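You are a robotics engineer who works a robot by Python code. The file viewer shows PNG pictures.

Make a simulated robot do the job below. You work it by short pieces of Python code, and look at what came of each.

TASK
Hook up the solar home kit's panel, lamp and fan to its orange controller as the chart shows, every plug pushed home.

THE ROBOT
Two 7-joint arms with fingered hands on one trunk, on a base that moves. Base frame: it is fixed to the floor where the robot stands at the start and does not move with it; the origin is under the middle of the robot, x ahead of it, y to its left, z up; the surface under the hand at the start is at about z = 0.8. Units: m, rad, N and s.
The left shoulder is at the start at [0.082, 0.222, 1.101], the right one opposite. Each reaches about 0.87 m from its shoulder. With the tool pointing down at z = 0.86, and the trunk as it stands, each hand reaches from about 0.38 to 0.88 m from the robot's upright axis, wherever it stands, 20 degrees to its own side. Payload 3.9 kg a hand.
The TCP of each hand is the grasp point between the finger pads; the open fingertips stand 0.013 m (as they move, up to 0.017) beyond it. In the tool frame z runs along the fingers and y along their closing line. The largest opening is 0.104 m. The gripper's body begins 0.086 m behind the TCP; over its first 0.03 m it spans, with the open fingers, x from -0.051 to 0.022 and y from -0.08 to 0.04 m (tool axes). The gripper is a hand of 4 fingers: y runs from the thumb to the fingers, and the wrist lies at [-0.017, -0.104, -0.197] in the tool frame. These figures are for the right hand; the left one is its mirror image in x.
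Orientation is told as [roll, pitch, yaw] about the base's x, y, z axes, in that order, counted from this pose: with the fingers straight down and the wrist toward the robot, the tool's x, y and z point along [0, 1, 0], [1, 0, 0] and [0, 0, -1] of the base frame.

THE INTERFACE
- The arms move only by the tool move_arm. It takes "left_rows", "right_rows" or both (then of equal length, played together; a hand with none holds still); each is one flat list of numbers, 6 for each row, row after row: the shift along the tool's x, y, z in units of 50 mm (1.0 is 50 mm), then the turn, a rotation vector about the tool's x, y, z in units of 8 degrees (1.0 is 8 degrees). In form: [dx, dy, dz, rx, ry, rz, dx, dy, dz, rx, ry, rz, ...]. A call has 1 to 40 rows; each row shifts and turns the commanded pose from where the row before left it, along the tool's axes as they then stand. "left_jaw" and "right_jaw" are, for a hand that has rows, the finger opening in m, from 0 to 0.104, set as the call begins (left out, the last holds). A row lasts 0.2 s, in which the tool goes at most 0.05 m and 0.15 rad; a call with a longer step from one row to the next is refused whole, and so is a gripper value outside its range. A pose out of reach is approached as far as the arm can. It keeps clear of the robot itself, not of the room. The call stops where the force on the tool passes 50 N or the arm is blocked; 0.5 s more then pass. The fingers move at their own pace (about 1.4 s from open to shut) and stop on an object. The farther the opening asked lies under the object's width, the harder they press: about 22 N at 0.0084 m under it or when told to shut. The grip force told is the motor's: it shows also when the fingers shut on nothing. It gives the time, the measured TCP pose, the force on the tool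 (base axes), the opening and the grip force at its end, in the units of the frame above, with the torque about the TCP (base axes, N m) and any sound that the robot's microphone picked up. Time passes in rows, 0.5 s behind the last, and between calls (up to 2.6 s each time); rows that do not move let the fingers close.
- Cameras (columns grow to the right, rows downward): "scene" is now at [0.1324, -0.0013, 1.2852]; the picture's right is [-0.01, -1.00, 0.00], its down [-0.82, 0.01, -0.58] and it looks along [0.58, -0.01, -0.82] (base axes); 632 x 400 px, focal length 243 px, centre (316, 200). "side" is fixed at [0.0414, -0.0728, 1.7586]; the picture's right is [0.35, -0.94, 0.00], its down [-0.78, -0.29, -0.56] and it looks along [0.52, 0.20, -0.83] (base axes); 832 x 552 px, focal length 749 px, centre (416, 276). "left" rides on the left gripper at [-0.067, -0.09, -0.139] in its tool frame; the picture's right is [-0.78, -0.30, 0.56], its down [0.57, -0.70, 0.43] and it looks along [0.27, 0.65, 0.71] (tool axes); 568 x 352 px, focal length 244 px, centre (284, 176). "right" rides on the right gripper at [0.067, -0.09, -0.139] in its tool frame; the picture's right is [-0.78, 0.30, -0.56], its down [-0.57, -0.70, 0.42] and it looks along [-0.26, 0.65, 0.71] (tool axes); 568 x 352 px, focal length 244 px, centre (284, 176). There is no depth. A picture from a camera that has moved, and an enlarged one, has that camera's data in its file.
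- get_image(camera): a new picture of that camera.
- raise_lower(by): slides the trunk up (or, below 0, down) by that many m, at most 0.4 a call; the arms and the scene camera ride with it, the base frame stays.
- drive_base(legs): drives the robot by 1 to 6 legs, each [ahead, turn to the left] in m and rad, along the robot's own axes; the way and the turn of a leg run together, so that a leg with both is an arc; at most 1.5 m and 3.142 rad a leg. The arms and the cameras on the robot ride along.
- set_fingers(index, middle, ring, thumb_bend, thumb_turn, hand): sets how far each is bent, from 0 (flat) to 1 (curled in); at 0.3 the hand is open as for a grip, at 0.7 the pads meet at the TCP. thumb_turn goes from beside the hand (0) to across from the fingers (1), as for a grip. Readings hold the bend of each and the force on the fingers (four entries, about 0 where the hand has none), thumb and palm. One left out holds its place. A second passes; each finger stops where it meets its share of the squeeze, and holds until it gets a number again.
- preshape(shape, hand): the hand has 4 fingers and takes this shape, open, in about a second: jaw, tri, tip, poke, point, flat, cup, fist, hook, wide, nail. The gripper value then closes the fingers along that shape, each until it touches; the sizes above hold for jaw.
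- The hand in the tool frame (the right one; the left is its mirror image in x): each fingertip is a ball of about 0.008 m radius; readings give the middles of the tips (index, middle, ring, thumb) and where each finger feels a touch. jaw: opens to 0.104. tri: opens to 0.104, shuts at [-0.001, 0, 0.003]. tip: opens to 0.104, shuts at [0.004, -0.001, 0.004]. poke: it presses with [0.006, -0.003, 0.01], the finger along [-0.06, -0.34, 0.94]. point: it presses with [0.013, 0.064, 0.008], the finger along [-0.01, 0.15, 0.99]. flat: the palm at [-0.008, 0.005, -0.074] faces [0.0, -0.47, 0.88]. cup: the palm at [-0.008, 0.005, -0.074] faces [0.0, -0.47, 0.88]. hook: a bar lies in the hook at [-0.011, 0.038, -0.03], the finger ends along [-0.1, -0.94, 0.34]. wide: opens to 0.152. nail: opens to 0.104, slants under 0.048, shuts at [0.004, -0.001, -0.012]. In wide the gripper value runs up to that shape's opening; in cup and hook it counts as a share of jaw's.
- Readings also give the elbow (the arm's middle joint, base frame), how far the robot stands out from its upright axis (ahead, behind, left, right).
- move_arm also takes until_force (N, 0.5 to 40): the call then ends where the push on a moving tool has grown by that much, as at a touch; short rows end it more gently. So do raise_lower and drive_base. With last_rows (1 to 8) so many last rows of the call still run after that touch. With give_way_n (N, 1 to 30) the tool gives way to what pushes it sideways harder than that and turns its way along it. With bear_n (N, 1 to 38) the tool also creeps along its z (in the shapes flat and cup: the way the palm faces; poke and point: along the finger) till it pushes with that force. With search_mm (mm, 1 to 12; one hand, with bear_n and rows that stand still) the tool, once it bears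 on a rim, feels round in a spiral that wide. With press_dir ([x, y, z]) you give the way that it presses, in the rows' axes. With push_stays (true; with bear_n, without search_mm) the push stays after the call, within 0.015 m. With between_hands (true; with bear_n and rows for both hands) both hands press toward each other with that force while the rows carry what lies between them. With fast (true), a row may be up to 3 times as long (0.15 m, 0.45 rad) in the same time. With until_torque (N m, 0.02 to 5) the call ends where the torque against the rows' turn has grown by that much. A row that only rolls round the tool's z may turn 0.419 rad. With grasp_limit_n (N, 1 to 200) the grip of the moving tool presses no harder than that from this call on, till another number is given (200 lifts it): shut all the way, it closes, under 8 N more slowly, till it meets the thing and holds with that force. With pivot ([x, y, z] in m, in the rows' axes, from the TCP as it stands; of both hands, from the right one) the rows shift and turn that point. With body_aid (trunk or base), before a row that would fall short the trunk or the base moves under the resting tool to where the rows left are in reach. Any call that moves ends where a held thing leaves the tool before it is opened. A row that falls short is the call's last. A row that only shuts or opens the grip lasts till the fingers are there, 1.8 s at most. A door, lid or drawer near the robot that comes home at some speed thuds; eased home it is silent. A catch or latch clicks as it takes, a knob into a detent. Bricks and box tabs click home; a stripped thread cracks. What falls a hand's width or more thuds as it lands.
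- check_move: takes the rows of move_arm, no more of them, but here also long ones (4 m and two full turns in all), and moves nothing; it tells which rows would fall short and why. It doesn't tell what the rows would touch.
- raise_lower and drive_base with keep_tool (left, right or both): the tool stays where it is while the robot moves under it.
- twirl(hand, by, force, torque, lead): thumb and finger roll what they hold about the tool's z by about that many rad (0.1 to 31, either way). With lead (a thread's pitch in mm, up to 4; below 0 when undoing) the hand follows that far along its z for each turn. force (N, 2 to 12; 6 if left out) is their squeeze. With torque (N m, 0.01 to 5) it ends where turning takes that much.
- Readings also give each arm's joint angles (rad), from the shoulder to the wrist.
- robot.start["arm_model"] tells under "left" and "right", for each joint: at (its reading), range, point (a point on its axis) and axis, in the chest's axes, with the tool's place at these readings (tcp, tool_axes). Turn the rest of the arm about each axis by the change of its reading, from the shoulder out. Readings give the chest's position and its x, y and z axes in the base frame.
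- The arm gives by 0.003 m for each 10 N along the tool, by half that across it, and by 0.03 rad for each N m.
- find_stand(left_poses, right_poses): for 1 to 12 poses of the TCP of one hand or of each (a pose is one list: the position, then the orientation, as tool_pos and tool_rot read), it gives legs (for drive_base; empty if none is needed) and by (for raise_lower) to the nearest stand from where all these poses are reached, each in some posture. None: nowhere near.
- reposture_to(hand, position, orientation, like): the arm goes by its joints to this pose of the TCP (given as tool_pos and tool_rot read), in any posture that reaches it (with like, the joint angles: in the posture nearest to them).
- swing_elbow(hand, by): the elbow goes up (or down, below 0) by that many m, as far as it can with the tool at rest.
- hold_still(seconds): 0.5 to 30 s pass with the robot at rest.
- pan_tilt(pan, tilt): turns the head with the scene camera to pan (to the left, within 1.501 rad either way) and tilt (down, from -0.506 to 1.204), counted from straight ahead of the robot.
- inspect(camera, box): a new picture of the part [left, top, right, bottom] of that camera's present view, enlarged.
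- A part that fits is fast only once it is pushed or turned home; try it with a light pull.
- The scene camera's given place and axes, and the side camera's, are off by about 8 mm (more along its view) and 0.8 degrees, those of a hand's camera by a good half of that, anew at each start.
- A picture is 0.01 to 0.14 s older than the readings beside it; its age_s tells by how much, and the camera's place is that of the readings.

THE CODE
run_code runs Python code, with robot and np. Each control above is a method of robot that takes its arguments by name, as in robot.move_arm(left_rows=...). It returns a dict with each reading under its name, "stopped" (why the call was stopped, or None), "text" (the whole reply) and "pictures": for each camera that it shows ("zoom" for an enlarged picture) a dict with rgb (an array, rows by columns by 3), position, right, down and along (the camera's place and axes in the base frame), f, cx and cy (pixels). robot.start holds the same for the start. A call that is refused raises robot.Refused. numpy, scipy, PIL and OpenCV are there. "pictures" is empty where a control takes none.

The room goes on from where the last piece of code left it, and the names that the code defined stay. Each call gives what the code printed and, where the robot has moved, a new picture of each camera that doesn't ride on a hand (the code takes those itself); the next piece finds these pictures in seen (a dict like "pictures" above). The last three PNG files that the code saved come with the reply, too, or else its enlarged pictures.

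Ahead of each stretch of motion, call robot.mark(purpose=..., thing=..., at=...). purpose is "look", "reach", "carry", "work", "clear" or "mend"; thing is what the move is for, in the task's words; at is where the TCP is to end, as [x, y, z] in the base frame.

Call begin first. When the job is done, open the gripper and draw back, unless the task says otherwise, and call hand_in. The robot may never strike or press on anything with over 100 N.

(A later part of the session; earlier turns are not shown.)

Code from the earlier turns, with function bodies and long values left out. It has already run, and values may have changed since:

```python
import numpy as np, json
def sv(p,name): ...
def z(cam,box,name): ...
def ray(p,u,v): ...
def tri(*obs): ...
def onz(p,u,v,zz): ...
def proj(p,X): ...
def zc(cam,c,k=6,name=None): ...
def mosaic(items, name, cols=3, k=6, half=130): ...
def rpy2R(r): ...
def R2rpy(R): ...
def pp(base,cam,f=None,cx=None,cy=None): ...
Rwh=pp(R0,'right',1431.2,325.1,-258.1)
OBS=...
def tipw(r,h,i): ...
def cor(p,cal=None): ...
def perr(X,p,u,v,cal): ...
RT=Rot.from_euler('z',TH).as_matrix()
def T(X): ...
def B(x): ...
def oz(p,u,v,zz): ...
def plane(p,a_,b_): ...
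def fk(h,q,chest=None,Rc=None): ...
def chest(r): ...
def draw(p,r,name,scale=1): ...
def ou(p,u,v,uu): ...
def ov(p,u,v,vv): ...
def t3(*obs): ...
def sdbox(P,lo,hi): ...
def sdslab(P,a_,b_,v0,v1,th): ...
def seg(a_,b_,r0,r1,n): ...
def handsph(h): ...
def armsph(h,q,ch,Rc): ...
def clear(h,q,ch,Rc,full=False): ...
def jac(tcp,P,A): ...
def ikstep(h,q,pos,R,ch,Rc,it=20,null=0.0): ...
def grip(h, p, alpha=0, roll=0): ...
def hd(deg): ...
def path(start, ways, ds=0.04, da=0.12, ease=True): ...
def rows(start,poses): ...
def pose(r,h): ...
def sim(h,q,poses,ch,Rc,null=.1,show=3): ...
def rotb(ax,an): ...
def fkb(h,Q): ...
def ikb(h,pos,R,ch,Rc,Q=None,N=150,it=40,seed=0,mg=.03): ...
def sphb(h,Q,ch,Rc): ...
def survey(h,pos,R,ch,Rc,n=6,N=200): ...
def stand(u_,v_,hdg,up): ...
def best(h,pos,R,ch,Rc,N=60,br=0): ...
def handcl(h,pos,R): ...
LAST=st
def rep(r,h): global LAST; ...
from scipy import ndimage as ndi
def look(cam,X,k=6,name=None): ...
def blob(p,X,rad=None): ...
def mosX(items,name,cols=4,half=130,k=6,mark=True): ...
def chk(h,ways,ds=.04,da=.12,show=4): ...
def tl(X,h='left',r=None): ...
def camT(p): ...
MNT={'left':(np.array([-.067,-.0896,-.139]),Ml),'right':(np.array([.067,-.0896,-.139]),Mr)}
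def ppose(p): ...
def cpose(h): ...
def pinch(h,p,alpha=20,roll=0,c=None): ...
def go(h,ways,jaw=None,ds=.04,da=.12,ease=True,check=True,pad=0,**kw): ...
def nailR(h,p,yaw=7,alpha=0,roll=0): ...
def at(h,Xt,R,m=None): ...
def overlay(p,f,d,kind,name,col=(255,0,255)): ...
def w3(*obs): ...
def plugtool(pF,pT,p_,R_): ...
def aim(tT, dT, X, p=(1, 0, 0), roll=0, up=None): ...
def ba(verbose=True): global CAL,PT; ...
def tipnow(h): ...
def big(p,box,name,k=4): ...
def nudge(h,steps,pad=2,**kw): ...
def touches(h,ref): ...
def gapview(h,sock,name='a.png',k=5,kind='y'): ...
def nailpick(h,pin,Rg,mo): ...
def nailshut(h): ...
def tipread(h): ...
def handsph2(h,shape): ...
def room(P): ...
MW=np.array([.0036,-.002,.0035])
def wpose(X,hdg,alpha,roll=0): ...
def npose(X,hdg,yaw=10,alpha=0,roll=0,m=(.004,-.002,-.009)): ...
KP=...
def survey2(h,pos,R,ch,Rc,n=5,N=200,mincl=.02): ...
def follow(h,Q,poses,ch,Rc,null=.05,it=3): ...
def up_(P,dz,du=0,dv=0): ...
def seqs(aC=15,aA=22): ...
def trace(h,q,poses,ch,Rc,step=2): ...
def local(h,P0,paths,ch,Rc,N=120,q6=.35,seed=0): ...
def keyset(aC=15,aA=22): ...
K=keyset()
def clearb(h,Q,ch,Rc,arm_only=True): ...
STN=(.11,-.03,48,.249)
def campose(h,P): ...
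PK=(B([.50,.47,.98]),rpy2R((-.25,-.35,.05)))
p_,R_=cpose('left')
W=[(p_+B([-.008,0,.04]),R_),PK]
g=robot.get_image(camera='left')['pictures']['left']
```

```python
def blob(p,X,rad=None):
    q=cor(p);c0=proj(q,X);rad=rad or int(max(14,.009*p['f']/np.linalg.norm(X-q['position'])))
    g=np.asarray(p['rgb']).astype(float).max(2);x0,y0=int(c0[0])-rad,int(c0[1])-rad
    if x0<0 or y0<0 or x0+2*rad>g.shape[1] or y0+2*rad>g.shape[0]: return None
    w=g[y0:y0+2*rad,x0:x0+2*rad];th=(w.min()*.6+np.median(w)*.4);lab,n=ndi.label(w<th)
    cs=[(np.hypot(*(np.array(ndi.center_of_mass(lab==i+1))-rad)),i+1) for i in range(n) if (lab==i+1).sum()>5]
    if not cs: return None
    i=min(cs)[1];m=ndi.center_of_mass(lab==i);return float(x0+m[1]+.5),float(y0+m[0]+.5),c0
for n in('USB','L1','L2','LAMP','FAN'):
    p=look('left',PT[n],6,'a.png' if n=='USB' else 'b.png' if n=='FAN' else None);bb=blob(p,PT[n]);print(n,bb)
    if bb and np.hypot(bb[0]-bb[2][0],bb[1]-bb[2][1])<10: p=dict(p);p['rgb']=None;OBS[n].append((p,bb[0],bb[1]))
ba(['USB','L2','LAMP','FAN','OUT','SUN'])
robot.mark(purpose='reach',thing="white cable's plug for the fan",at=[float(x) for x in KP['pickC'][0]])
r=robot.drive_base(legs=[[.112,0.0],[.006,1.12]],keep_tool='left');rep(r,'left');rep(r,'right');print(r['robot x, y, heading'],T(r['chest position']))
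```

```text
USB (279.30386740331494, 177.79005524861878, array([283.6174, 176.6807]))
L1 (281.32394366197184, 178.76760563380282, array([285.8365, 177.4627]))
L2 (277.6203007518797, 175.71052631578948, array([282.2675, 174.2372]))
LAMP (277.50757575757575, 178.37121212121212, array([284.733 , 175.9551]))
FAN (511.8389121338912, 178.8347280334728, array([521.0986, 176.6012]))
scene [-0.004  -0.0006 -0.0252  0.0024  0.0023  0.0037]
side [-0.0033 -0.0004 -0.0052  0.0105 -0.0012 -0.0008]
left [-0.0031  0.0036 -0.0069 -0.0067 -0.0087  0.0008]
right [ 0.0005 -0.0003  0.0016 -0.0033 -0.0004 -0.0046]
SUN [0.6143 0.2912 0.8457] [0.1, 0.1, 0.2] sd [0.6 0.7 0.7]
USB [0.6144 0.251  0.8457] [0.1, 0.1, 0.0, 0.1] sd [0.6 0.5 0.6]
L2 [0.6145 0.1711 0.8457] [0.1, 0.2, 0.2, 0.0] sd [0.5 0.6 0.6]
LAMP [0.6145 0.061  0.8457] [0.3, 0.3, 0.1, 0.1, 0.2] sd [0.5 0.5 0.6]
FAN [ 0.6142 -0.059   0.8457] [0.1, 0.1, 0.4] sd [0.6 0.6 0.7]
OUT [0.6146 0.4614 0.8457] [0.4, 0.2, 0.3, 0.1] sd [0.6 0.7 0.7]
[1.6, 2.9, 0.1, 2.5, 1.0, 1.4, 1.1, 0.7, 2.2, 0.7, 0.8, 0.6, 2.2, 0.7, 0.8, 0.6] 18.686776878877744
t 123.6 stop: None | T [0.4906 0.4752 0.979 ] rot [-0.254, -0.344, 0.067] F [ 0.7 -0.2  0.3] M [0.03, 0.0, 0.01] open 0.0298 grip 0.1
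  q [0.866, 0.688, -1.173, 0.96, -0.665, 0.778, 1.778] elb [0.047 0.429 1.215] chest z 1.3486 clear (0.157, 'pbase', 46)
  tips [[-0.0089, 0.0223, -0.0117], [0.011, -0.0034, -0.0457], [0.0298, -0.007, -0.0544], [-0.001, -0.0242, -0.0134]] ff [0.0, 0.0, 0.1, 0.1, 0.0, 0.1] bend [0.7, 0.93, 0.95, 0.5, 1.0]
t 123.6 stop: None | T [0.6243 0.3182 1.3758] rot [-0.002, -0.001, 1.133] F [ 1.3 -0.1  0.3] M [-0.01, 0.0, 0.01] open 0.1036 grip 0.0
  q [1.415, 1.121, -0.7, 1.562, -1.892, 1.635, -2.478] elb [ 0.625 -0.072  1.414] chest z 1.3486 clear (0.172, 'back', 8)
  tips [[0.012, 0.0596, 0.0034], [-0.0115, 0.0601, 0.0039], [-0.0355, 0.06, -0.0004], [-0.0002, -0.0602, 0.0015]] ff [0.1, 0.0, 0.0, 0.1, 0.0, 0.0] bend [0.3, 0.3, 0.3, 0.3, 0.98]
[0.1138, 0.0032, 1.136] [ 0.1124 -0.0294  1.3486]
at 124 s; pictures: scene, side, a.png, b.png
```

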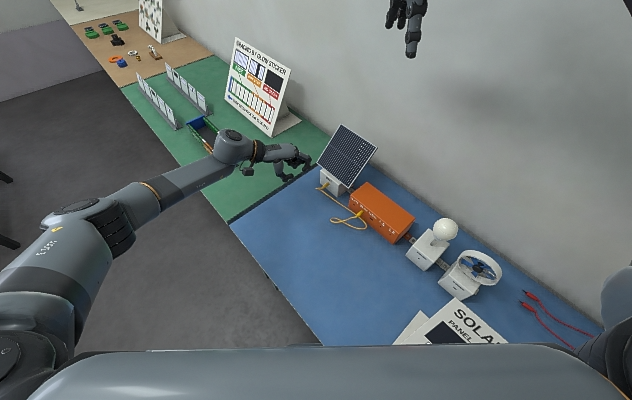

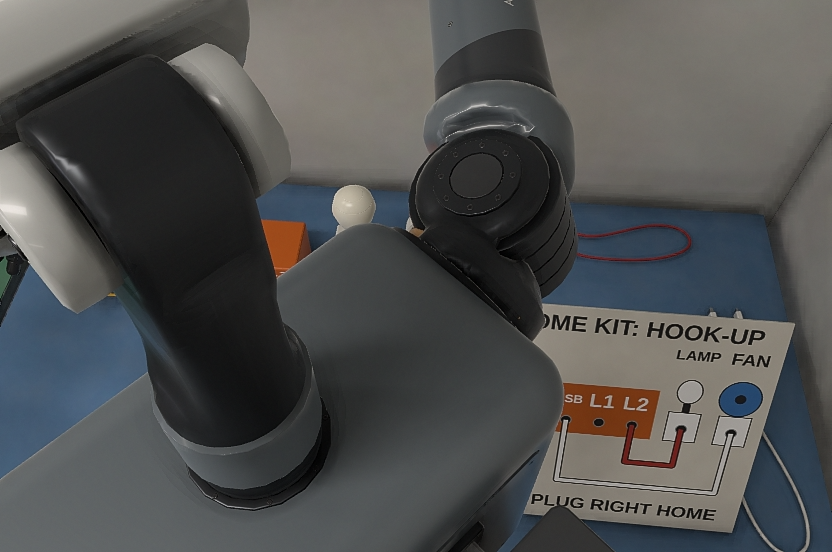

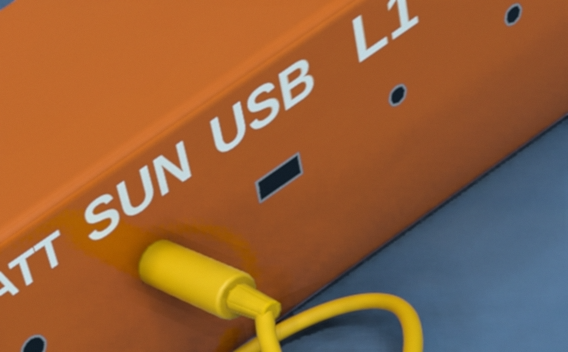

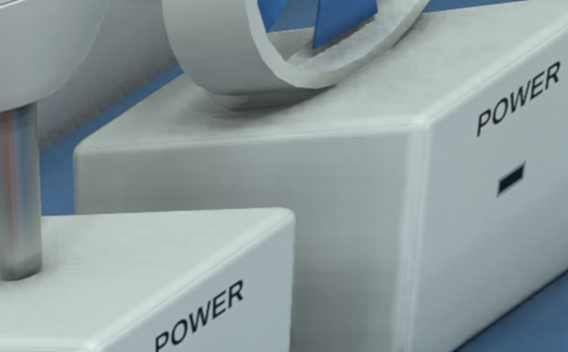

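```python
for cam in('scene','left'):
  for n in('USB','L1','L2','LAMP','FAN'):
    p=look(cam,PT[n],6,None);bb=blob(p,PT[n]);print(cam,n,None if bb is None else (np.array(bb[:2])-bb[2]).round(1),end='; ')
print()
sv(robot.get_image(camera='left')['pictures']['left'],'a.png');sv(robot.get_image(camera='right')['pictures']['right'],'b.png');look('scene',PT['FAN'],4,'c.png')
chN,RcN=chest(LAST);FAM={}
for k,(P,ps) in K.items():
    Q,g=local('right',P,ps,chN,RcN,N=400,q6=.3);Q=Q[g>.015];g=g[g>.015];FAM[k]=(Q,g);print(k)
    for br in(1,-1):
        I=np.where(Q[:,5]*br>0)[0];I=I[np.argsort(Q[I,2])]
        for i in (I[np.unique(np.linspace(0,len(I)-1,5).astype(int))] if len(I) else []): print('  ',Q[i].round(2),'%.3f'%g[i])
```

```text
scene USB [-0.3  0.6]; scene L1 [-0.6  0.8]; scene L2 [-0.4  1.1]; scene LAMP [-0.7  1. ]; scene FAN [-0.2  0.8]; left USB [-6.2  4.6]; left L1 [-6.3  4.7]; left L2 [-6.8  4.9]; left LAMP [-8.8  5.4]; left FAN [-10.3   4.8]; 
pickC
   [ 0.42  1.56 -2.19  1.26 -1.82  0.3   0.03] 0.059
   [ 0.09  1.61 -1.73  1.28 -1.88  0.4  -0.06] 0.060
   [-0.22  1.61 -1.34  1.28 -1.93  0.47 -0.12] 0.060
   [-0.74  1.5  -0.6   1.27 -2.06  0.62 -0.27] 0.060
   [ 2.5   2.36  2.45  1.1  -2.06  0.56 -0.35] 0.061
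fan
   [ 0.8   1.31 -2.45  1.45 -1.88 -1.04  0.44] 0.031
   [ 0.71  1.37 -2.29  1.47 -1.98 -0.97  0.47] 0.031
   [ 0.13  1.5  -1.46  1.53 -2.4  -0.73  0.66] 0.031
   [-0.16  1.48 -1.07  1.56 -2.61 -0.65  0.8 ] 0.032
   [-0.29  1.45 -0.88  1.58 -2.74 -0.61  0.88] 0.032
pickA
   [ 0.69  1.47 -2.45  1.47 -2.43  0.44  0.83] 0.027
   [ 0.66  1.49 -2.4   1.47 -2.42  0.44  0.8 ] 0.027
   [ 0.46  1.57 -2.11  1.48 -2.39  0.49  0.63] 0.027
   [-0.19  1.63 -1.31  1.49 -2.36  0.58  0.38] 0.027
   [ 2.49  2.33  2.45  1.32 -2.42  0.62  0.12] 0.027
usb
   [ 0.99  0.97 -1.96  1.77  2.42  0.57  2.66] 0.039
   [ 0.89  1.01 -1.82  1.76  2.45  0.5   2.55] 0.040
   [ 0.7   1.05 -1.56  1.75  2.56  0.38  2.3 ] 0.043
   [ 0.68  1.05 -1.53  1.75  2.58  0.37  2.26] 0.043
   [ 0.61  1.05 -1.43  1.74  2.65  0.32  2.14] 0.044
   [-0.24 -0.26  0.12  1.72  0.62 -0.93  2.45] 0.015
   [-0.23 -0.27  0.14  1.72  0.61 -0.94  2.43] 0.017
   [-0.23 -0.28  0.14  1.72  0.61 -0.94  2.43] 0.018
   [-0.23 -0.28  0.14  1.72  0.61 -0.94  2.43] 0.018
   [-0.23 -0.28  0.14  1.72  0.61 -0.94  2.43] 0.018
red
   [-0.62  1.23 -0.14  1.46 -2.73  0.46 -1.7 ] 0.096
   [-0.65  1.14 -0.04  1.45 -2.69  0.47 -1.87] 0.082
   [-0.66  1.06  0.05  1.44 -2.66  0.48 -2.  ] 0.067
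   [-0.67  0.99  0.11  1.44 -2.63  0.49 -2.12] 0.053
   [-0.66  0.85  0.23  1.43 -2.61  0.52 -2.32] 0.027
   [-0.14  1.55 -1.23  1.48 -0.46 -0.47  2.88] 0.090
   [-0.56  1.33 -0.59  1.49 -0.28 -0.45  2.36] 0.055
   [ 0.81  0.09  2.14  1.53 -0.16 -0.92 -1.14] 0.026
   [ 1.    0.34  2.45  1.49 -0.28 -0.89 -1.47] 0.079
   [ 1.    0.34  2.45  1.49 -0.28 -0.89 -1.47] 0.079
lamp
   [ 1.43  0.76 -2.45  1.38 -1.06  1.06  0.01] 0.031
   [ 1.18  0.91 -2.02  1.37 -1.41  1.29  0.09] 0.032
   [ 0.9   0.97 -1.58  1.37 -1.7   1.5   0.1 ] 0.031
   [ 0.67  0.95 -1.23  1.38 -1.92  1.67  0.06] 0.026
   [ 0.39  0.81 -0.77  1.4  -2.27  1.89 -0.06] 0.016
   [ 1.51  0.72 -2.41  1.73  1.95 -0.98 -2.75] 0.055
   [ 0.86  1.01 -1.58  1.76  1.4  -1.53 -2.69] 0.046
   [ 0.53  0.94 -1.17  1.74  1.16 -1.77 -2.76] 0.026
   [ 0.42  0.87 -1.02  1.73  1.05 -1.86 -2.81] 0.020
   [ 0.38  0.85 -0.97  1.72  1.02 -1.89 -2.82] 0.018
L2
   [ 1.41  0.48 -2.45  1.01 -0.82  1.22 -0.1 ] 0.106
   [ 1.21  0.61 -1.98  0.97 -1.28  1.42 -0.  ] 0.099
   [ 1.01  0.64 -1.58  0.97 -1.63  1.59  0.01] 0.094
   [ 0.91  0.64 -1.36  0.97 -1.81  1.68  0.  ] 0.083
   [ 0.68  0.55 -0.87  1.   -2.26  1.88 -0.08] 0.059
   [ 1.43  0.51 -2.23  1.35  2.09 -1.21 -2.85] 0.106
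   [ 1.01  0.69 -1.6   1.39  1.53 -1.59 -2.75] 0.106
   [ 0.76  0.64 -1.23  1.37  1.23 -1.8  -2.8 ] 0.083
   [ 0.7   0.61 -1.14  1.36  1.15 -1.86 -2.82] 0.074
   [ 0.67  0.58 -1.09  1.35  1.1  -1.89 -2.84] 0.065
at 124 s; pictures: a.png, b.png, c.png
```

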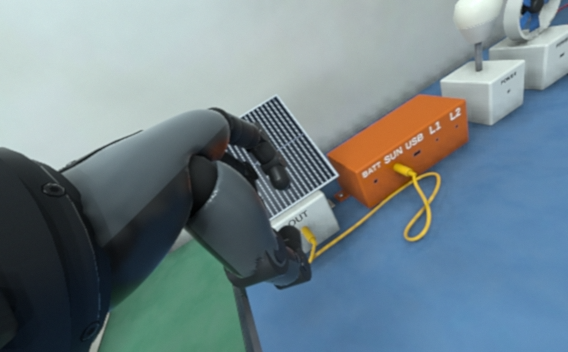

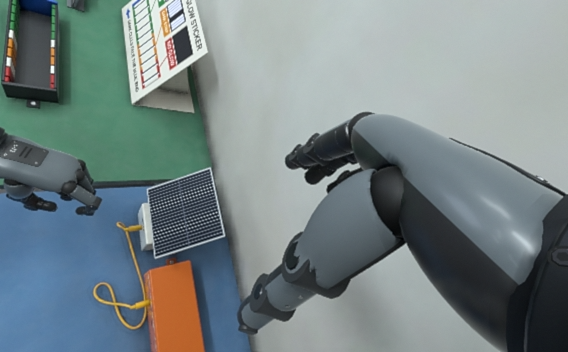

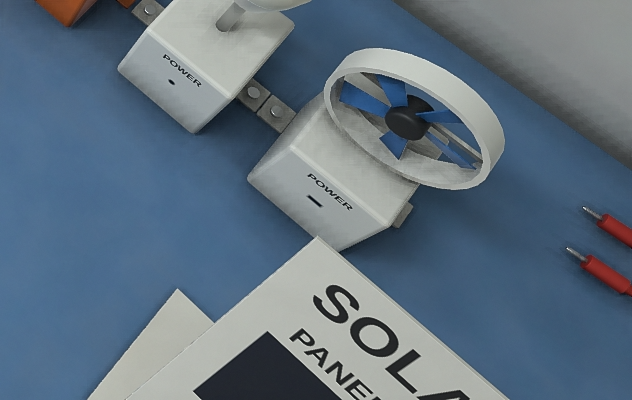

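```python
def jline(h,qa,qb,ch,Rc,n=25,show=0):
    Q=np.linspace(np.array(qa,float),np.array(qb,float),n);C,r,E=sphb(h,Q,ch,Rc);D=room(C.reshape(-1,3)@RT);ks=list(D)
    d=np.stack([(D[k].reshape(n,-1)-r).min(1) for k in ks],1);tcp=(fkb(h,Q)[0]@Rc.T+ch)@RT
    if show:
        for i in range(0,n,show): print('   ',i,tcp[i].round(3),'%.3f'%d[i].min(),ks[d[i].argmin()])
    i,j=np.unravel_index(d.argmin(),d.shape);return round(float(d.min()),3),ks[j],int(i),round(float(tcp[:,2].min()),3)
pC=KP['pickC'];hov=up_(pC,.07);s0=cpose('right');qn=LAST['right_joint angles']
for W in ([wpose([.64,-.05,1.18],80,5),wpose([.65,-.42,1.0],20,10),hov],[wpose([.66,-.2,1.16],60,0),wpose([.66,-.46,.98],10,8),hov]):
    s_=path(s0,W,ds=.045,da=.13);print(len(s_),min(handcl('right',*P)[0][::-1] for P in s_));q=trace('right',qn,s_+path(hov,[pC],ds=.02,ease=False),chN,RcN,3)
```

```text
26 (0.043, 'side')
0 [0.62 0.3  1.37] [ 1.41  1.18 -0.74  1.63 -1.87  1.62 -2.4 ] 0.173 back elb [ 0.62 -0.09  1.42] off [ 0.9 -0.1  0.4]
3 [0.63 0.21 1.32] [ 1.35  1.52 -0.82  1.97 -1.82  1.62 -1.96] 0.192 back elb [ 0.61 -0.18  1.44] off [ 0.8 -0.1  0.6]
6 [0.63 0.11 1.27] [ 1.26  1.85 -0.89  2.24 -1.79  1.59 -1.6 ] 0.217 self elb [ 0.56 -0.26  1.46] off [ 0.8 -0.   0.6]
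9 [0.64 0.01 1.22] [ 1.08  2.21 -0.94  2.43 -1.76  1.46 -1.3 ] 0.193 self elb [ 0.49 -0.32  1.49] off [ 0.8 -0.   0.6]
12 [ 0.65 -0.1   1.17] [ 1.04  2.5  -1.22  2.49 -1.86  1.31 -1.09] 0.199 side elb [ 0.42 -0.34  1.51] off [ 0.8 -0.1  0.6]
15 [ 0.64 -0.18  1.09] [ 0.84  2.55 -1.47  2.45 -1.99  1.06 -0.9 ] 0.185 chart elb [ 0.41 -0.33  1.53] off [ 0.8 -0.2  0.5]
18 [ 0.65 -0.34  1.06] [ 0.47  2.54 -1.57  2.19 -1.99  0.76 -0.63] 0.162 chart elb [ 0.43 -0.3   1.56] off [ 0.8 -0.3  0.5]
21 [ 0.64 -0.44  0.99] [ 0.4   2.27 -1.78  1.89 -1.94  0.61 -0.41] 0.115 chart elb [ 0.49 -0.31  1.51] off [ 0.8 -0.4  0.4]
24 [ 0.63 -0.5   0.9 ] [ 0.29  1.9  -1.9   1.55 -1.91  0.42 -0.11] 0.061 chart elb [ 0.54 -0.31  1.42] off [ 0.9 -0.3  0.3]
27 [ 0.62 -0.51  0.85] [ 0.19  1.73 -1.85  1.39 -1.89  0.39 -0.05] 0.063 chart elb [ 0.55 -0.31  1.37] off [ 0.9 -0.3  0.3]
29 [ 0.62 -0.51  0.81] [ 0.14  1.61 -1.81  1.27 -1.87  0.38 -0.04] 0.077 chart elb [ 0.55 -0.31  1.33] off [ 0.9 -0.3  0.3]
err 0.0534 cl 0.059 chart@25 margin 0.02 step 0.16
26 (0.043, 'side')
0 [0.63 0.3  1.37] [ 1.42  1.2  -0.74  1.63 -1.86  1.63 -2.41] 0.173 back elb [ 0.62 -0.09  1.42] off [ 0.9 -0.1  0.4]
3 [0.64 0.19 1.34] [ 1.38  1.59 -0.82  1.96 -1.76  1.64 -2.04] 0.196 back elb [ 0.6  -0.2   1.45] off [ 0.8 -0.1  0.5]
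6 [0.65 0.08 1.3 ] [ 1.29  1.99 -0.88  2.22 -1.7   1.6  -1.76] 0.218 self elb [ 0.54 -0.29  1.47] off [ 0.8 -0.1  0.6]
9 [ 0.65 -0.03  1.25] [ 1.21  2.37 -1.02  2.4  -1.69  1.48 -1.55] 0.200 side elb [ 0.45 -0.34  1.49] off [ 0.7 -0.2  0.6]
12 [ 0.66 -0.12  1.19] [ 1.39  2.55 -1.45  2.46 -1.9   1.5  -1.4 ] 0.172 side elb [ 0.4  -0.37  1.47] off [ 0.7 -0.3  0.6]
15 [ 0.65 -0.2   1.11] [ 0.95  2.55 -1.5   2.37 -1.91  1.2  -1.11] 0.180 back elb [ 0.41 -0.34  1.52] off [ 0.8 -0.3  0.5]
18 [ 0.66 -0.36  1.07] [ 0.54  2.54 -1.6   2.1  -1.86  0.86 -0.8 ] 0.153 back elb [ 0.43 -0.3   1.55] off [ 0.7 -0.4  0.5]
21 [ 0.66 -0.45  0.99] [ 0.5   2.24 -1.85  1.75 -1.71  0.68 -0.62] 0.137 back elb [ 0.49 -0.31  1.49] off [ 0.7 -0.6  0.5]
24 [ 0.63 -0.51  0.9 ] [ 0.32  1.9  -1.94  1.53 -1.84  0.41 -0.18] 0.068 chart elb [ 0.54 -0.31  1.41] off [ 0.9 -0.4  0.3]
27 [ 0.62 -0.51  0.85] [ 0.22  1.73 -1.87  1.39 -1.89  0.38 -0.04] 0.063 chart elb [ 0.55 -0.31  1.37] off [ 0.9 -0.3  0.3]
29 [ 0.62 -0.51  0.81] [ 0.16  1.61 -1.83  1.27 -1.87  0.38 -0.04] 0.077 chart elb [ 0.55 -0.3   1.33] off [ 0.9 -0.3  0.3]
err 0.0737 cl 0.059 chart@25 margin 0.02 step 0.18
at 124 s; pictures: none, as the robot has not moved
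```

```python
for W in ([wpose([.70,.12,1.14],110,0),wpose([.72,-.15,1.06],70,0),wpose([.68,-.42,.97],20,8),hov],[wpose([.72,.15,1.12],115,0),wpose([.75,-.15,1.05],75,0),wpose([.70,-.40,.96],25,8),hov]):
    s_=path(s0,W,ds=.045,da=.13);print(len(s_),min(handcl('right',*P)[0][::-1] for P in s_));q=trace('right',qn,s_+path(hov,[pC],ds=.02,ease=False),chN,RcN,3)
qh,ok=ikb('right',*hov,chN,RcN,Q=[[0,1.75,-1.6,1.45,-1.9,.45,-.1]]);print(qh,ok);print(jline('right',qn,qh[0],chN,RcN,show=3))
```

```text
26 (0.043, 'side')
0 [0.63 0.31 1.36] [ 1.39  1.17 -0.73  1.62 -1.89  1.6  -2.41] 0.170 back elb [ 0.62 -0.09  1.41] off [ 0.9 -0.1  0.4]
3 [0.67 0.24 1.25] [ 1.16  1.42 -0.81  1.9  -2.    1.51 -2.  ] 0.172 back elb [ 0.62 -0.16  1.4 ] off [ 0.8 -0.1  0.6]
6 [0.69 0.15 1.16] [ 0.98  1.62 -0.9   2.07 -2.1   1.46 -1.61] 0.175 back elb [ 0.6  -0.22  1.4 ] off [0.8 0.  0.6]
9 [0.71 0.04 1.11] [ 0.83  1.86 -0.97  2.16 -2.11  1.39 -1.32] 0.161 back elb [ 0.57 -0.27  1.43] off [0.8 0.1 0.6]
12 [ 0.72 -0.09  1.08] [ 0.67  2.13 -1.1   2.2  -2.07  1.21 -1.1 ] 0.142 back elb [ 0.52 -0.3   1.48] off [0.8 0.  0.6]
15 [ 0.71 -0.21  1.05] [ 0.54  2.27 -1.28  2.16 -2.07  1.04 -0.86] 0.132 back elb [ 0.49 -0.3   1.51] off [ 0.9 -0.1  0.5]
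18 [ 0.7  -0.32  1.01] [ 0.43  2.29 -1.48  2.01 -2.01  0.85 -0.65] 0.125 back elb [ 0.49 -0.3   1.51] off [ 0.9 -0.2  0.5]
21 [ 0.67 -0.43  0.97] [ 0.32  2.16 -1.66  1.76 -1.83  0.64 -0.52] 0.127 back elb [ 0.51 -0.3   1.48] off [ 0.8 -0.4  0.4]
24 [ 0.63 -0.5   0.89] [ 0.18  1.9  -1.78  1.54 -1.88  0.42 -0.15] 0.066 chart elb [ 0.54 -0.31  1.41] off [ 0.9 -0.4  0.3]
27 [ 0.62 -0.51  0.85] [ 0.11  1.73 -1.75  1.4  -1.9   0.4  -0.06] 0.063 chart elb [ 0.55 -0.31  1.37] off [ 0.9 -0.3  0.3]
29 [ 0.62 -0.51  0.81] [ 0.07  1.61 -1.72  1.28 -1.89  0.4  -0.06] 0.077 chart elb [ 0.55 -0.31  1.33] off [ 0.9 -0.3  0.3]
err 0.0000 cl 0.059 chart@25 margin 0.27 step 0.15
28 (0.043, 'side')
0 [0.63 0.31 1.35] [ 1.38  1.16 -0.74  1.61 -1.9   1.6  -2.42] 0.169 back elb [ 0.62 -0.08  1.41] off [ 0.9 -0.1  0.4]
3 [0.68 0.26 1.24] [ 1.15  1.36 -0.82  1.83 -2.03  1.47 -2.07] 0.165 back elb [ 0.62 -0.15  1.39] off [ 0.8 -0.1  0.5]
6 [0.71 0.18 1.15] [ 0.98  1.51 -0.92  1.96 -2.15  1.39 -1.73] 0.156 back elb [ 0.61 -0.2   1.38] off [ 0.8 -0.   0.6]
9 [0.74 0.09 1.1 ] [ 0.86  1.7  -0.98  2.03 -2.18  1.35 -1.47] 0.139 back elb [ 0.59 -0.24  1.4 ] off [0.8 0.  0.6]
12 [ 0.75 -0.04  1.08] [ 0.71  1.99 -1.06  2.09 -2.12  1.19 -1.27] 0.119 back elb [ 0.54 -0.29  1.45] off [0.8 0.  0.6]
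15 [ 0.75 -0.16  1.05] [ 0.57  2.18 -1.2   2.09 -2.1   1.02 -1.07] 0.111 back elb [ 0.51 -0.3   1.49] off [ 0.8 -0.   0.6]
18 [ 0.73 -0.26  1.02] [ 0.46  2.23 -1.35  2.03 -2.08  0.9  -0.79] 0.112 back elb [ 0.5 -0.3  1.5] off [ 0.9 -0.1  0.5]
21 [ 0.71 -0.36  0.98] [ 0.35  2.18 -1.51  1.86 -1.98  0.75 -0.59] 0.110 back elb [ 0.51 -0.3   1.49] off [ 0.9 -0.3  0.4]
24 [ 0.67 -0.45  0.93] [ 0.22  2.03 -1.66  1.65 -1.88  0.55 -0.36] 0.108 chart elb [ 0.53 -0.3   1.45] off [ 0.8 -0.4  0.4]
27 [ 0.62 -0.51  0.88] [ 0.09  1.85 -1.72  1.5  -1.88  0.4  -0.1 ] 0.059 chart elb [ 0.54 -0.31  1.4 ] off [ 0.9 -0.4  0.3]
30 [ 0.62 -0.51  0.83] [ 0.05  1.68 -1.68  1.34 -1.9   0.41 -0.06] 0.069 chart elb [ 0.55 -0.31  1.35] off [ 0.9 -0.3  0.3]
31 [ 0.62 -0.51  0.81] [ 0.04  1.62 -1.67  1.28 -1.89  0.41 -0.07] 0.077 chart elb [ 0.55 -0.31  1.33] off [ 0.9 -0.3  0.3]
err 0.0000 cl 0.059 chart@27 margin 0.33 step 0.13
[[-0.0134  1.8546 -1.6091  1.5008 -1.8792  0.4081 -0.1064]] [ True]
    0 [0.624 0.317 1.376] 0.172 back
    3 [0.682 0.301 1.265] 0.109 back
    6 [0.728 0.253 1.15 ] 0.063 back
    9 [0.758 0.174 1.039] 0.034 back
    12 [0.769 0.065 0.944] 0.027 back
    15 [ 0.759 -0.067  0.873] 0.023 ring
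    18 [ 0.728 -0.215  0.836] 0.035 table
    21 [ 0.681 -0.366  0.838] 0.039 table
    24 [ 0.623 -0.51   0.882] 0.043 side
(0.015, 'ring', 16, 0.832)
at 124 s; pictures: none, as the robot has not moved
```

```python
robot.mark(purpose='reach',thing="white cable's small plug, for the fan",at=[float(x) for x in pC[0]])
r=robot.preshape(shape='tip',hand='right');rep(r,'right')
W=[wpose([.70,.12,1.14],110,0),wpose([.72,-.15,1.06],70,0),wpose([.675,-.43,.96],18,8)]
chk('right',W,ds=.045,da=.13,show=0)
r=go('right',W,jaw=.016,ds=.045,da=.13,pad=1)
Wh=look('right',B([.625,-.49,.81]),5,'a.png');g=robot.get_image(camera='right')['pictures']['right'];sv(g,'b.png');Dw=look('side',B([.64,-.47,.9]),2.5,'c.png')
```

```text
t 124.5 stop: None | T [0.6243 0.318  1.3759] rot [-0.002, -0.001, 1.133] F [-0.3 -0.4  0. ] M [0.03, 0.0, -0.02] open 0.0983 grip 0.0
  q [1.415, 1.119, -0.7, 1.562, -1.892, 1.635, -2.478] elb [ 0.625 -0.072  1.414] chest z 1.3486 clear (0.172, 'back', 8)
  tips [[0.0123, 0.0582, 0.0038], [-0.0116, -0.0029, -0.0413], [-0.0295, -0.0067, -0.0506], [-0.0002, -0.0602, 0.0015]] ff [0.0, 0.0, 0.0, 0.0, 0.1, 0.0] bend [0.32, 0.9, 0.93, 0.3, 0.98]
worst (0.094, 'ring', 48, 13) rows 23
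every row is in reach
right fingertips at the last pose, as now bent (base frame): [[0.788, -0.286, 0.963], [0.746, -0.233, 1.003], [0.726, -0.234, 1.011], [0.75, -0.174, 0.964]]
sim q [ 0.28  2.14 -1.65  1.74 -1.81  0.63 -0.51] worst (0.094, 'ring', 48, 13) rows 23
t 129.7 stop: None | T [ 0.6718 -0.4329  0.9646] rot [0.148, 0.003, -1.352] F [ 0.4 -0.4 -0.1] M [0.01, -0.03, -0.02] open 0.0152 grip 0.0
  q [0.246, 2.136, -1.618, 1.738, -1.805, 0.623, -0.504] elb [ 0.515 -0.299  1.477] chest z 1.3488 clear (0.118, 'back', 35)
  tips [[0.0082, 0.015, 0.0051], [-0.0107, -0.0046, -0.0461], [-0.03, -0.0065, -0.0542], [0.0, -0.0167, 0.0029]] ff [0.1, 0.0, 0.0, 0.0, 0.0, 0.0] bend [0.64, 0.93, 0.95, 0.63, 1.0]
   ["right joints allow a turn about the tool's z of: [5.061, -0.698]"]
  cpose [ 0.67   -0.4333  0.9632] off mm [-0.9 -1.5  0.3] deg [ 0.03 -0.14 -0.04]
at 130 s; pictures: scene, side, a.png, b.png, c.png
```

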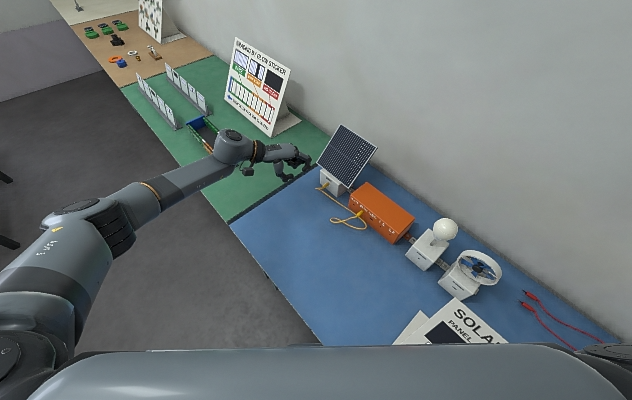

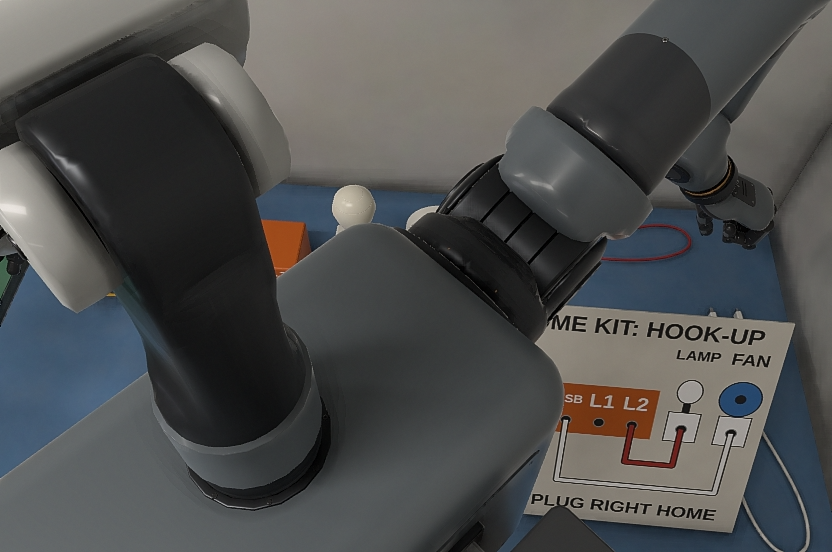

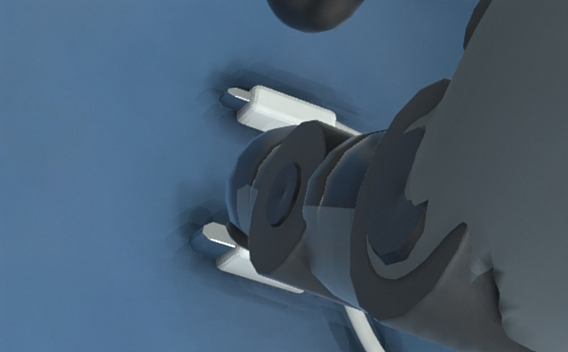

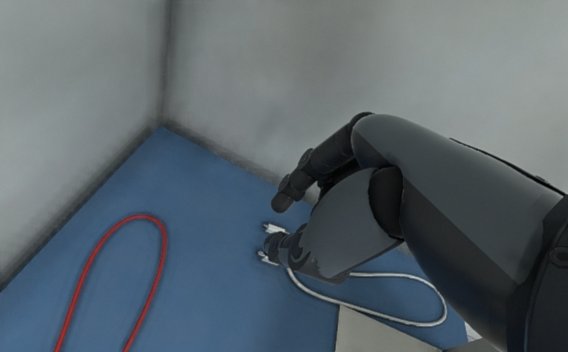

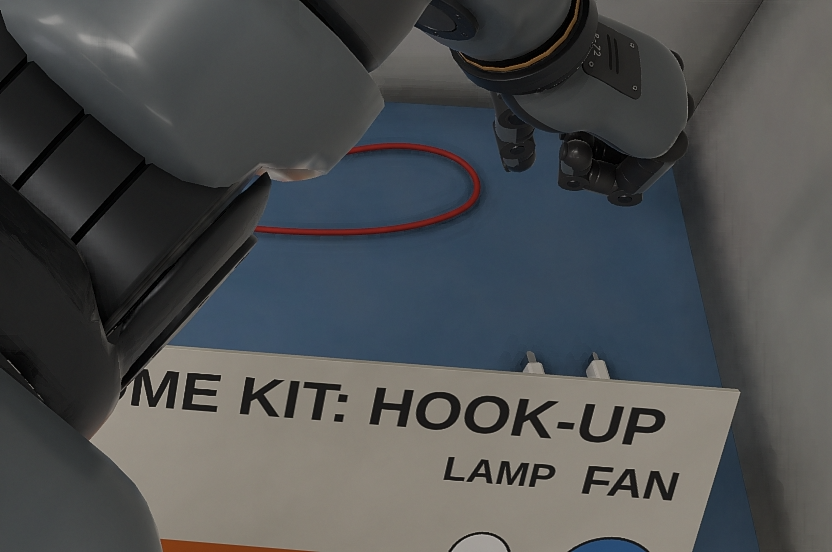

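```python
Wi=look('right',cpose('right')[0]+cpose('right')[1]@np.array([.008,.015,.005]),6,'c.png')
OBS['wCtip'].append((Wh,228,91));OBS['wAtip'].append((Wh,204,231));ba(['wAtip','wCtip','r1tip','FAN'])
tC=T(PT['wCtip']);tA=T(PT['wAtip'])
for zz in(.8115,.8125,.8135): print(zz,oz(Wh,254,91,zz),oz(Wh,335,119,zz),oz(Rwh,299,118,zz),oz(Rwh,300,186,zz))
p_,R_=cpose('right');print(proj(cor(Wi),p_+R_@np.array(LAST['right_fingertips'][0])))
```

```text
scene [-0.0038 -0.0009 -0.0247  0.0022  0.0016  0.0029]
side [-0.0021 -0.0007 -0.0041  0.0103 -0.0026 -0.0013]
left [-0.0033  0.0034 -0.0066 -0.008  -0.0086  0.0007]
right [ 0.0004 -0.001   0.0019 -0.0044 -0.0017 -0.0046]
FAN [ 0.6143 -0.0587  0.8455] [0.2, 0.1, 0.5] sd [0.6 0.5 0.6]
r1tip [ 0.783  -0.2022  0.8062] [0.1, 0.4] sd [1.1 0.6 0.7]
wAtip [ 0.6434 -0.4646  0.8158] [0.0, 0.1, 0.0] sd [0.6 0.6 1.6]
wCtip [ 0.6488 -0.5048  0.8117] [0.2, 0.1, 0.2] sd [0.7 0.7 1.6]
[1.7, 3.0, 0.5, 2.5, 0.8, 1.3, 1.0, 0.6, 2.2, 0.9, 0.7, 0.6, 2.2, 0.9, 0.7, 0.6] 19.443203335888278
0.8115 [ 0.6417 -0.5082  0.8115] [ 0.6166 -0.5114  0.8115] [ 0.6426 -0.506   0.8115] [ 0.6176 -0.509   0.8115]
0.8125 [ 0.642  -0.5077  0.8125] [ 0.617  -0.5108  0.8125] [ 0.6422 -0.5054  0.8125] [ 0.6173 -0.5084  0.8125]
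0.8135 [ 0.6422 -0.5071  0.8135] [ 0.6173 -0.5103  0.8135] [ 0.6418 -0.5048  0.8135] [ 0.6169 -0.5078  0.8135]
[286.8226 180.5519]
at 130 s; pictures: c.png
```

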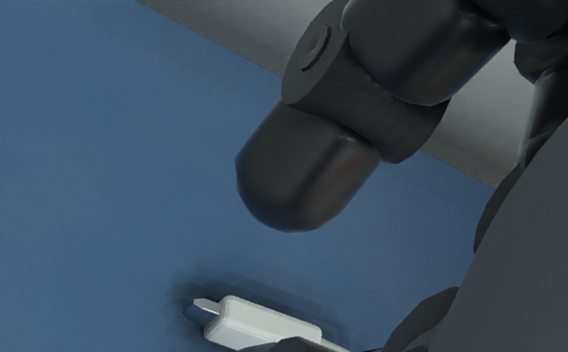

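```python
def ontool(p,u,v,ax,val):
    p_,R_=ppose(p);o,d=ray(cor(p),u,v);o=R_.T@(o-p_);d=R_.T@d;return o+d*(val-o[ax])/d[ax]
for xx in(.008,.0105,.013): print('IP',ontool(Wh,283,192,0,xx),'DIP',ontool(Wi,314,47,0,xx+.009))
hC=6.5;pinC=np.array([.6262,-.5076,.8103])
P=wpose(pinC,hC,15)
for nm,X in dict(thumb=[0,-.0167,.003],index=[.0082,.015,.005],IP=ontool(Wh,283,192,0,.0105)-[.0105,0,0]).items(): print(nm,T(P[0]+P[1]@np.array(X)))
hv=up_(P,.035,0,-.002)
r=go('right',[wpose([.635,-.50,.89],hC+2,13),hv],ds=.025,da=.08,pad=1)
Wh2=look('right',B([.635,-.495,.81]),4,'a.png');Dw=look('side',B([.635,-.5,.83]),6,'b.png')
```

```text
IP [ 0.008  -0.0235 -0.0117] DIP [ 0.017   0.024  -0.0084]
IP [ 0.0105 -0.0262 -0.0171] DIP [ 0.0195  0.0184 -0.015 ]
IP [ 0.013  -0.029  -0.0225] DIP [ 0.022   0.0128 -0.0215]
thumb [ 0.6264 -0.4925  0.8106]
index [ 0.6266 -0.5252  0.8092]
IP [ 0.6236 -0.4828  0.8304]
sim q [ 0.03  1.74 -1.65  1.41 -1.96  0.41 -0.03] worst (0.042, 'side', 39, 7) rows 9
t 131.9 stop: None | T [ 0.6215 -0.5107  0.8469] rot [0.26, 0.05, -1.546] F [-0.7 -0.7  0.3] M [0.01, 0.0, 0.01] open 0.0152 grip 0.0
  q [0.093, 1.73, -1.731, 1.401, -1.955, 0.394, -0.026] elb [ 0.547 -0.311  1.366] chest z 1.3488 clear (0.041, 'side', 39)
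  tips [[0.0082, 0.015, 0.0051], [-0.0107, -0.0046, -0.0461], [-0.03, -0.0065, -0.0542], [0.0, -0.0167, 0.0029]] ff [0.1, 0.1, 0.0, 0.1, 0.1, 0.1] bend [0.64, 0.93, 0.95, 0.63, 1.0]
   ["right joints allow a turn about the tool's z of: [0.0, -0.524]"]
  cpose [ 0.6212 -0.5104  0.8458] off mm [-0.2  0.1 -1.9] deg [ 0.15  0.06 -0.06]
at 132 s; pictures: scene, side, a.png, b.png
```

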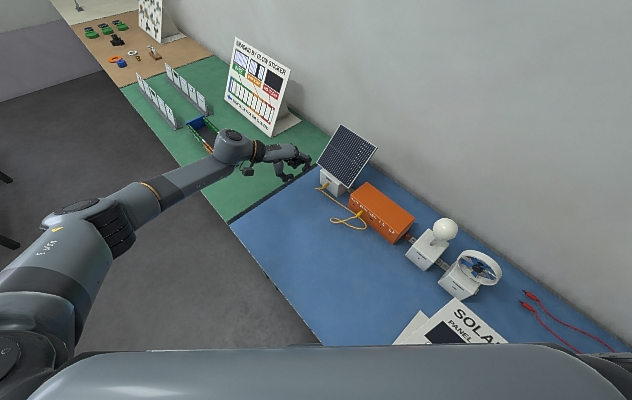

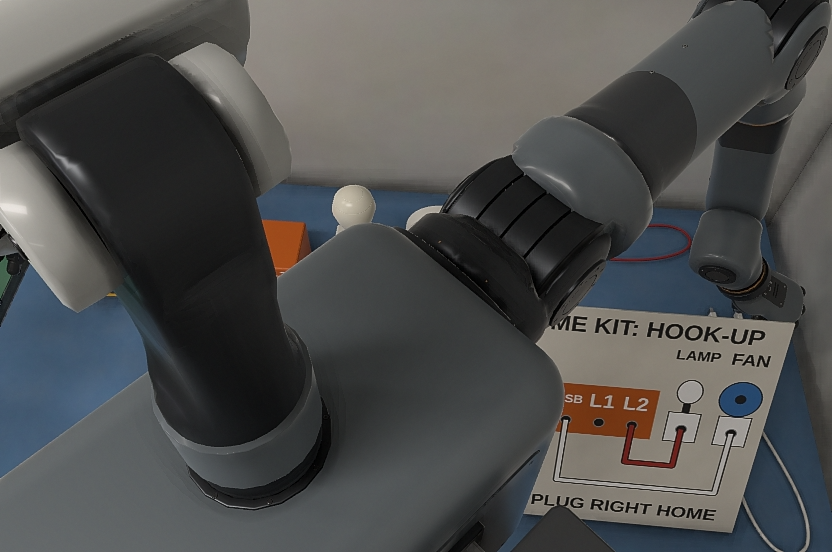

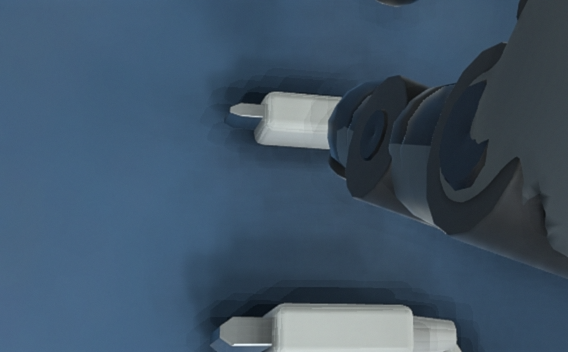

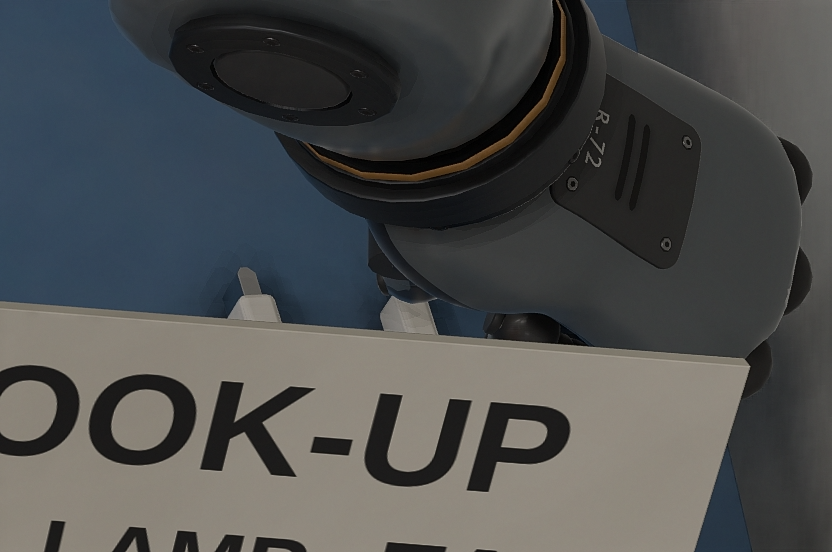

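```python
Wa=look('right',B([.628,-.466,.81]),6,'a.png');Wc=look('right',B([.638,-.506,.808]),6,'b.png')
for n,p in(('wAtip',Wa),('wCtip',Wc)): print(n,proj(cor(p),PT[n]))
```

```text
wAtip [162.2129 163.8237]
wCtip [208.1193 162.2956]
at 132 s; pictures: a.png, b.png
```

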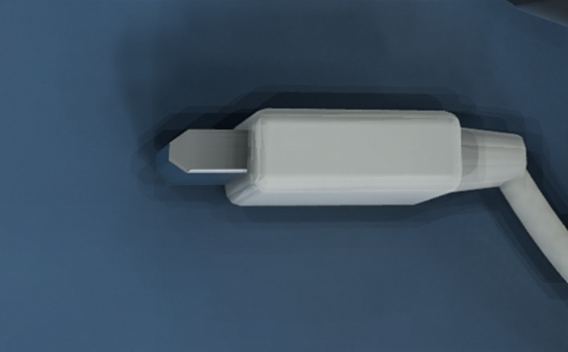

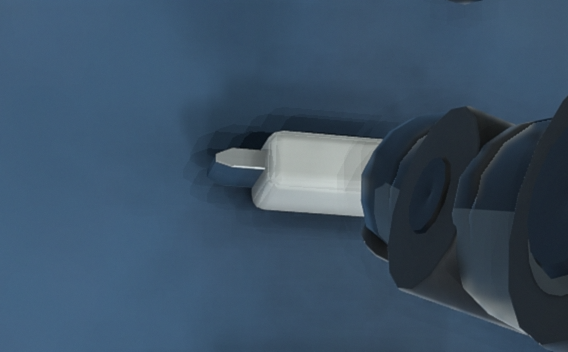

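```python
OBS['wAtip'].append((Wa,170,151));OBS['wCtip'].append((Wc,215,158));ba(['wAtip','wCtip'])
for nm,p,top,bot in(('A',Wa,(258,191),(230,201)),('C',Wc,(268,183),(255,206))):
    b_=oz(p,*bot,.801);zs=np.linspace(.805,.825,81);e=[np.linalg.norm(oz(p,*top,zz)[:2]-b_[:2]) for zz in zs];print(nm,b_,'top z',zs[np.argmin(e)],min(e))
for zz in(.817,.818): print('A',zz,[oz(Wa,*uv,zz) for uv in((255,151),(460,151),(350,109),(350,192))],'pin',[oz(Wa,*uv,zz-.0025) for uv in((170,151),(220,130),(220,171))],'relief',[oz(Wa,*uv,.809) for uv in((462,128),(462,191),(526,156))])
for zz in(.813,.814): print('C',zz,[oz(Wc,*uv,zz) for uv in((266,157),(330,134),(330,188),(365,163))],'pin',[oz(Wc,*uv,zz-.0025) for uv in((215,158),(245,149),(245,167))])
p_,R_=cpose('right');print('pinch',T(p_+R_@MW),[T(p_+R_@np.array(LAST['right_fingertips'][i])) for i in(0,3)])
```

```text
scene [-0.004  -0.0007 -0.0248  0.0022  0.0019  0.0034]
side [-0.0026 -0.0001 -0.004   0.0106 -0.0022 -0.0009]
left [-0.0032  0.0035 -0.0066 -0.0078 -0.0085  0.0008]
right [-0.0007 -0.0006  0.0009 -0.0036  0.0006 -0.005 ]
wAtip [ 0.6435 -0.4651  0.815 ] [0.1, 0.2, 0.7, 0.3] sd [0.6 0.7 1.5]
wCtip [ 0.6487 -0.505   0.8112] [0.2, 0.3, 0.5, 0.1] sd [0.7 0.7 1.7]
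[1.8, 3.1, 0.5, 2.9, 0.8, 1.2, 1.1, 1.2, 2.1, 0.8, 0.7, 0.7, 2.1, 0.8, 0.7, 0.7] 21.915233407250177
A [ 0.633  -0.4629  0.801 ] top z 0.816 0.0004179238735167527
C [ 0.6407 -0.5031  0.801 ] top z 0.811 0.00034123155165365516
A 0.817 [array([ 0.634 , -0.4664,  0.817 ]), array([ 0.6093, -0.4695,  0.817 ]), array([ 0.6234, -0.4723,  0.817 ]), array([ 0.6223, -0.4635,  0.817 ])] pin [array([ 0.6433, -0.4655,  0.8145]), array([ 0.638 , -0.4684,  0.8145]), array([ 0.6372, -0.4642,  0.8145])] relief [array([ 0.6066, -0.4735,  0.809 ]), array([ 0.606 , -0.4664,  0.809 ]), array([ 0.5978, -0.4713,  0.809 ])]
A 0.818 [array([ 0.6342, -0.4662,  0.818 ]), array([ 0.6096, -0.4693,  0.818 ]), array([ 0.6237, -0.4721,  0.818 ]), array([ 0.6226, -0.4634,  0.818 ])] pin [array([ 0.6435, -0.4654,  0.8155]), array([ 0.6382, -0.4683,  0.8155]), array([ 0.6374, -0.464 ,  0.8155])] relief [array([ 0.6066, -0.4735,  0.809 ]), array([ 0.606 , -0.4664,  0.809 ]), array([ 0.5978, -0.4713,  0.809 ])]
C 0.813 [array([ 0.6422, -0.5059,  0.813 ]), array([ 0.6341, -0.5107,  0.813 ]), array([ 0.6331, -0.5035,  0.813 ]), array([ 0.6288, -0.5077,  0.813 ])] pin [array([ 0.6485, -0.5054,  0.8105]), array([ 0.6448, -0.5073,  0.8105]), array([ 0.6444, -0.5049,  0.8105])]
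C 0.814 [array([ 0.6423, -0.5056,  0.814 ]), array([ 0.6343, -0.5104,  0.814 ]), array([ 0.6333, -0.5031,  0.814 ]), array([ 0.629 , -0.5074,  0.814 ])] pin [array([ 0.6486, -0.505 ,  0.8115]), array([ 0.6449, -0.507 ,  0.8115]), array([ 0.6445, -0.5046,  0.8115])]
pinch [ 0.626  -0.5095  0.8434] [array([ 0.6264, -0.5271,  0.8422]), array([ 0.6262, -0.4944,  0.8438])]
at 132 s; pictures: none, as the robot has not moved
```

```python
r=nudge('right',[(0,.8,-4),(0,1.5,-10),(0,1.9,-16),(0,1.9,-21),(0,1.9,-25),(0,1.9,-29),(0,1.9,-32),(0,1.9,-35),(0,1.9,-37.5)],pad=0,until_force=2.5);print(r.get('right_touch'))
p_,R_=cpose('right');print('pinch',T(p_+R_@MW),[T(p_+R_@np.array(LAST['right_fingertips'][i])) for i in(0,3)])
Wc=look('right',B([.63,-.507,.81]),5,'a.png')
```

```text
t 134.5 stop: stopped in row 9 (right hand): the force on the tool changed by as much as was asked; the commanded pose now lies on the row's line, as far along as the tool got | T [ 0.6237 -0.5088  0.8131] rot [0.261, 0.049, -1.547] F [-0.2 -0.2 -0.7] M [-0.02, -0.01, 0.02] open 0.0169 grip 0.0
  q [0.129, 1.618, -1.785, 1.293, -1.932, 0.384, -0.019] elb [ 0.55  -0.306  1.334] chest z 1.3473 clear (0.016, 'table', 48)
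  tips [[0.0081, 0.0151, 0.004], [-0.0107, -0.0046, -0.0461], [-0.03, -0.0065, -0.0542], [0.0, -0.0167, 0.0029]] ff [0.3, 0.1, 0.0, 0.0, 0.0, 0.1] bend [0.64, 0.93, 0.95, 0.63, 1.0]
   ["right joints allow a turn about the tool's z of: [0.0, -0.524]", "stopped in row 9 (right hand): the force on the tool changed by as much as was asked; the commanded pose now lies on the row's line, as far along as the tool got"]
  moved mm [  3.1   1.5 -33.5]
None
pinch [ 0.6291 -0.508   0.8099] [array([ 0.6291, -0.5257,  0.8098]), array([ 0.6293, -0.4928,  0.8103])]
at 134 s; pictures: scene, side, a.png
```

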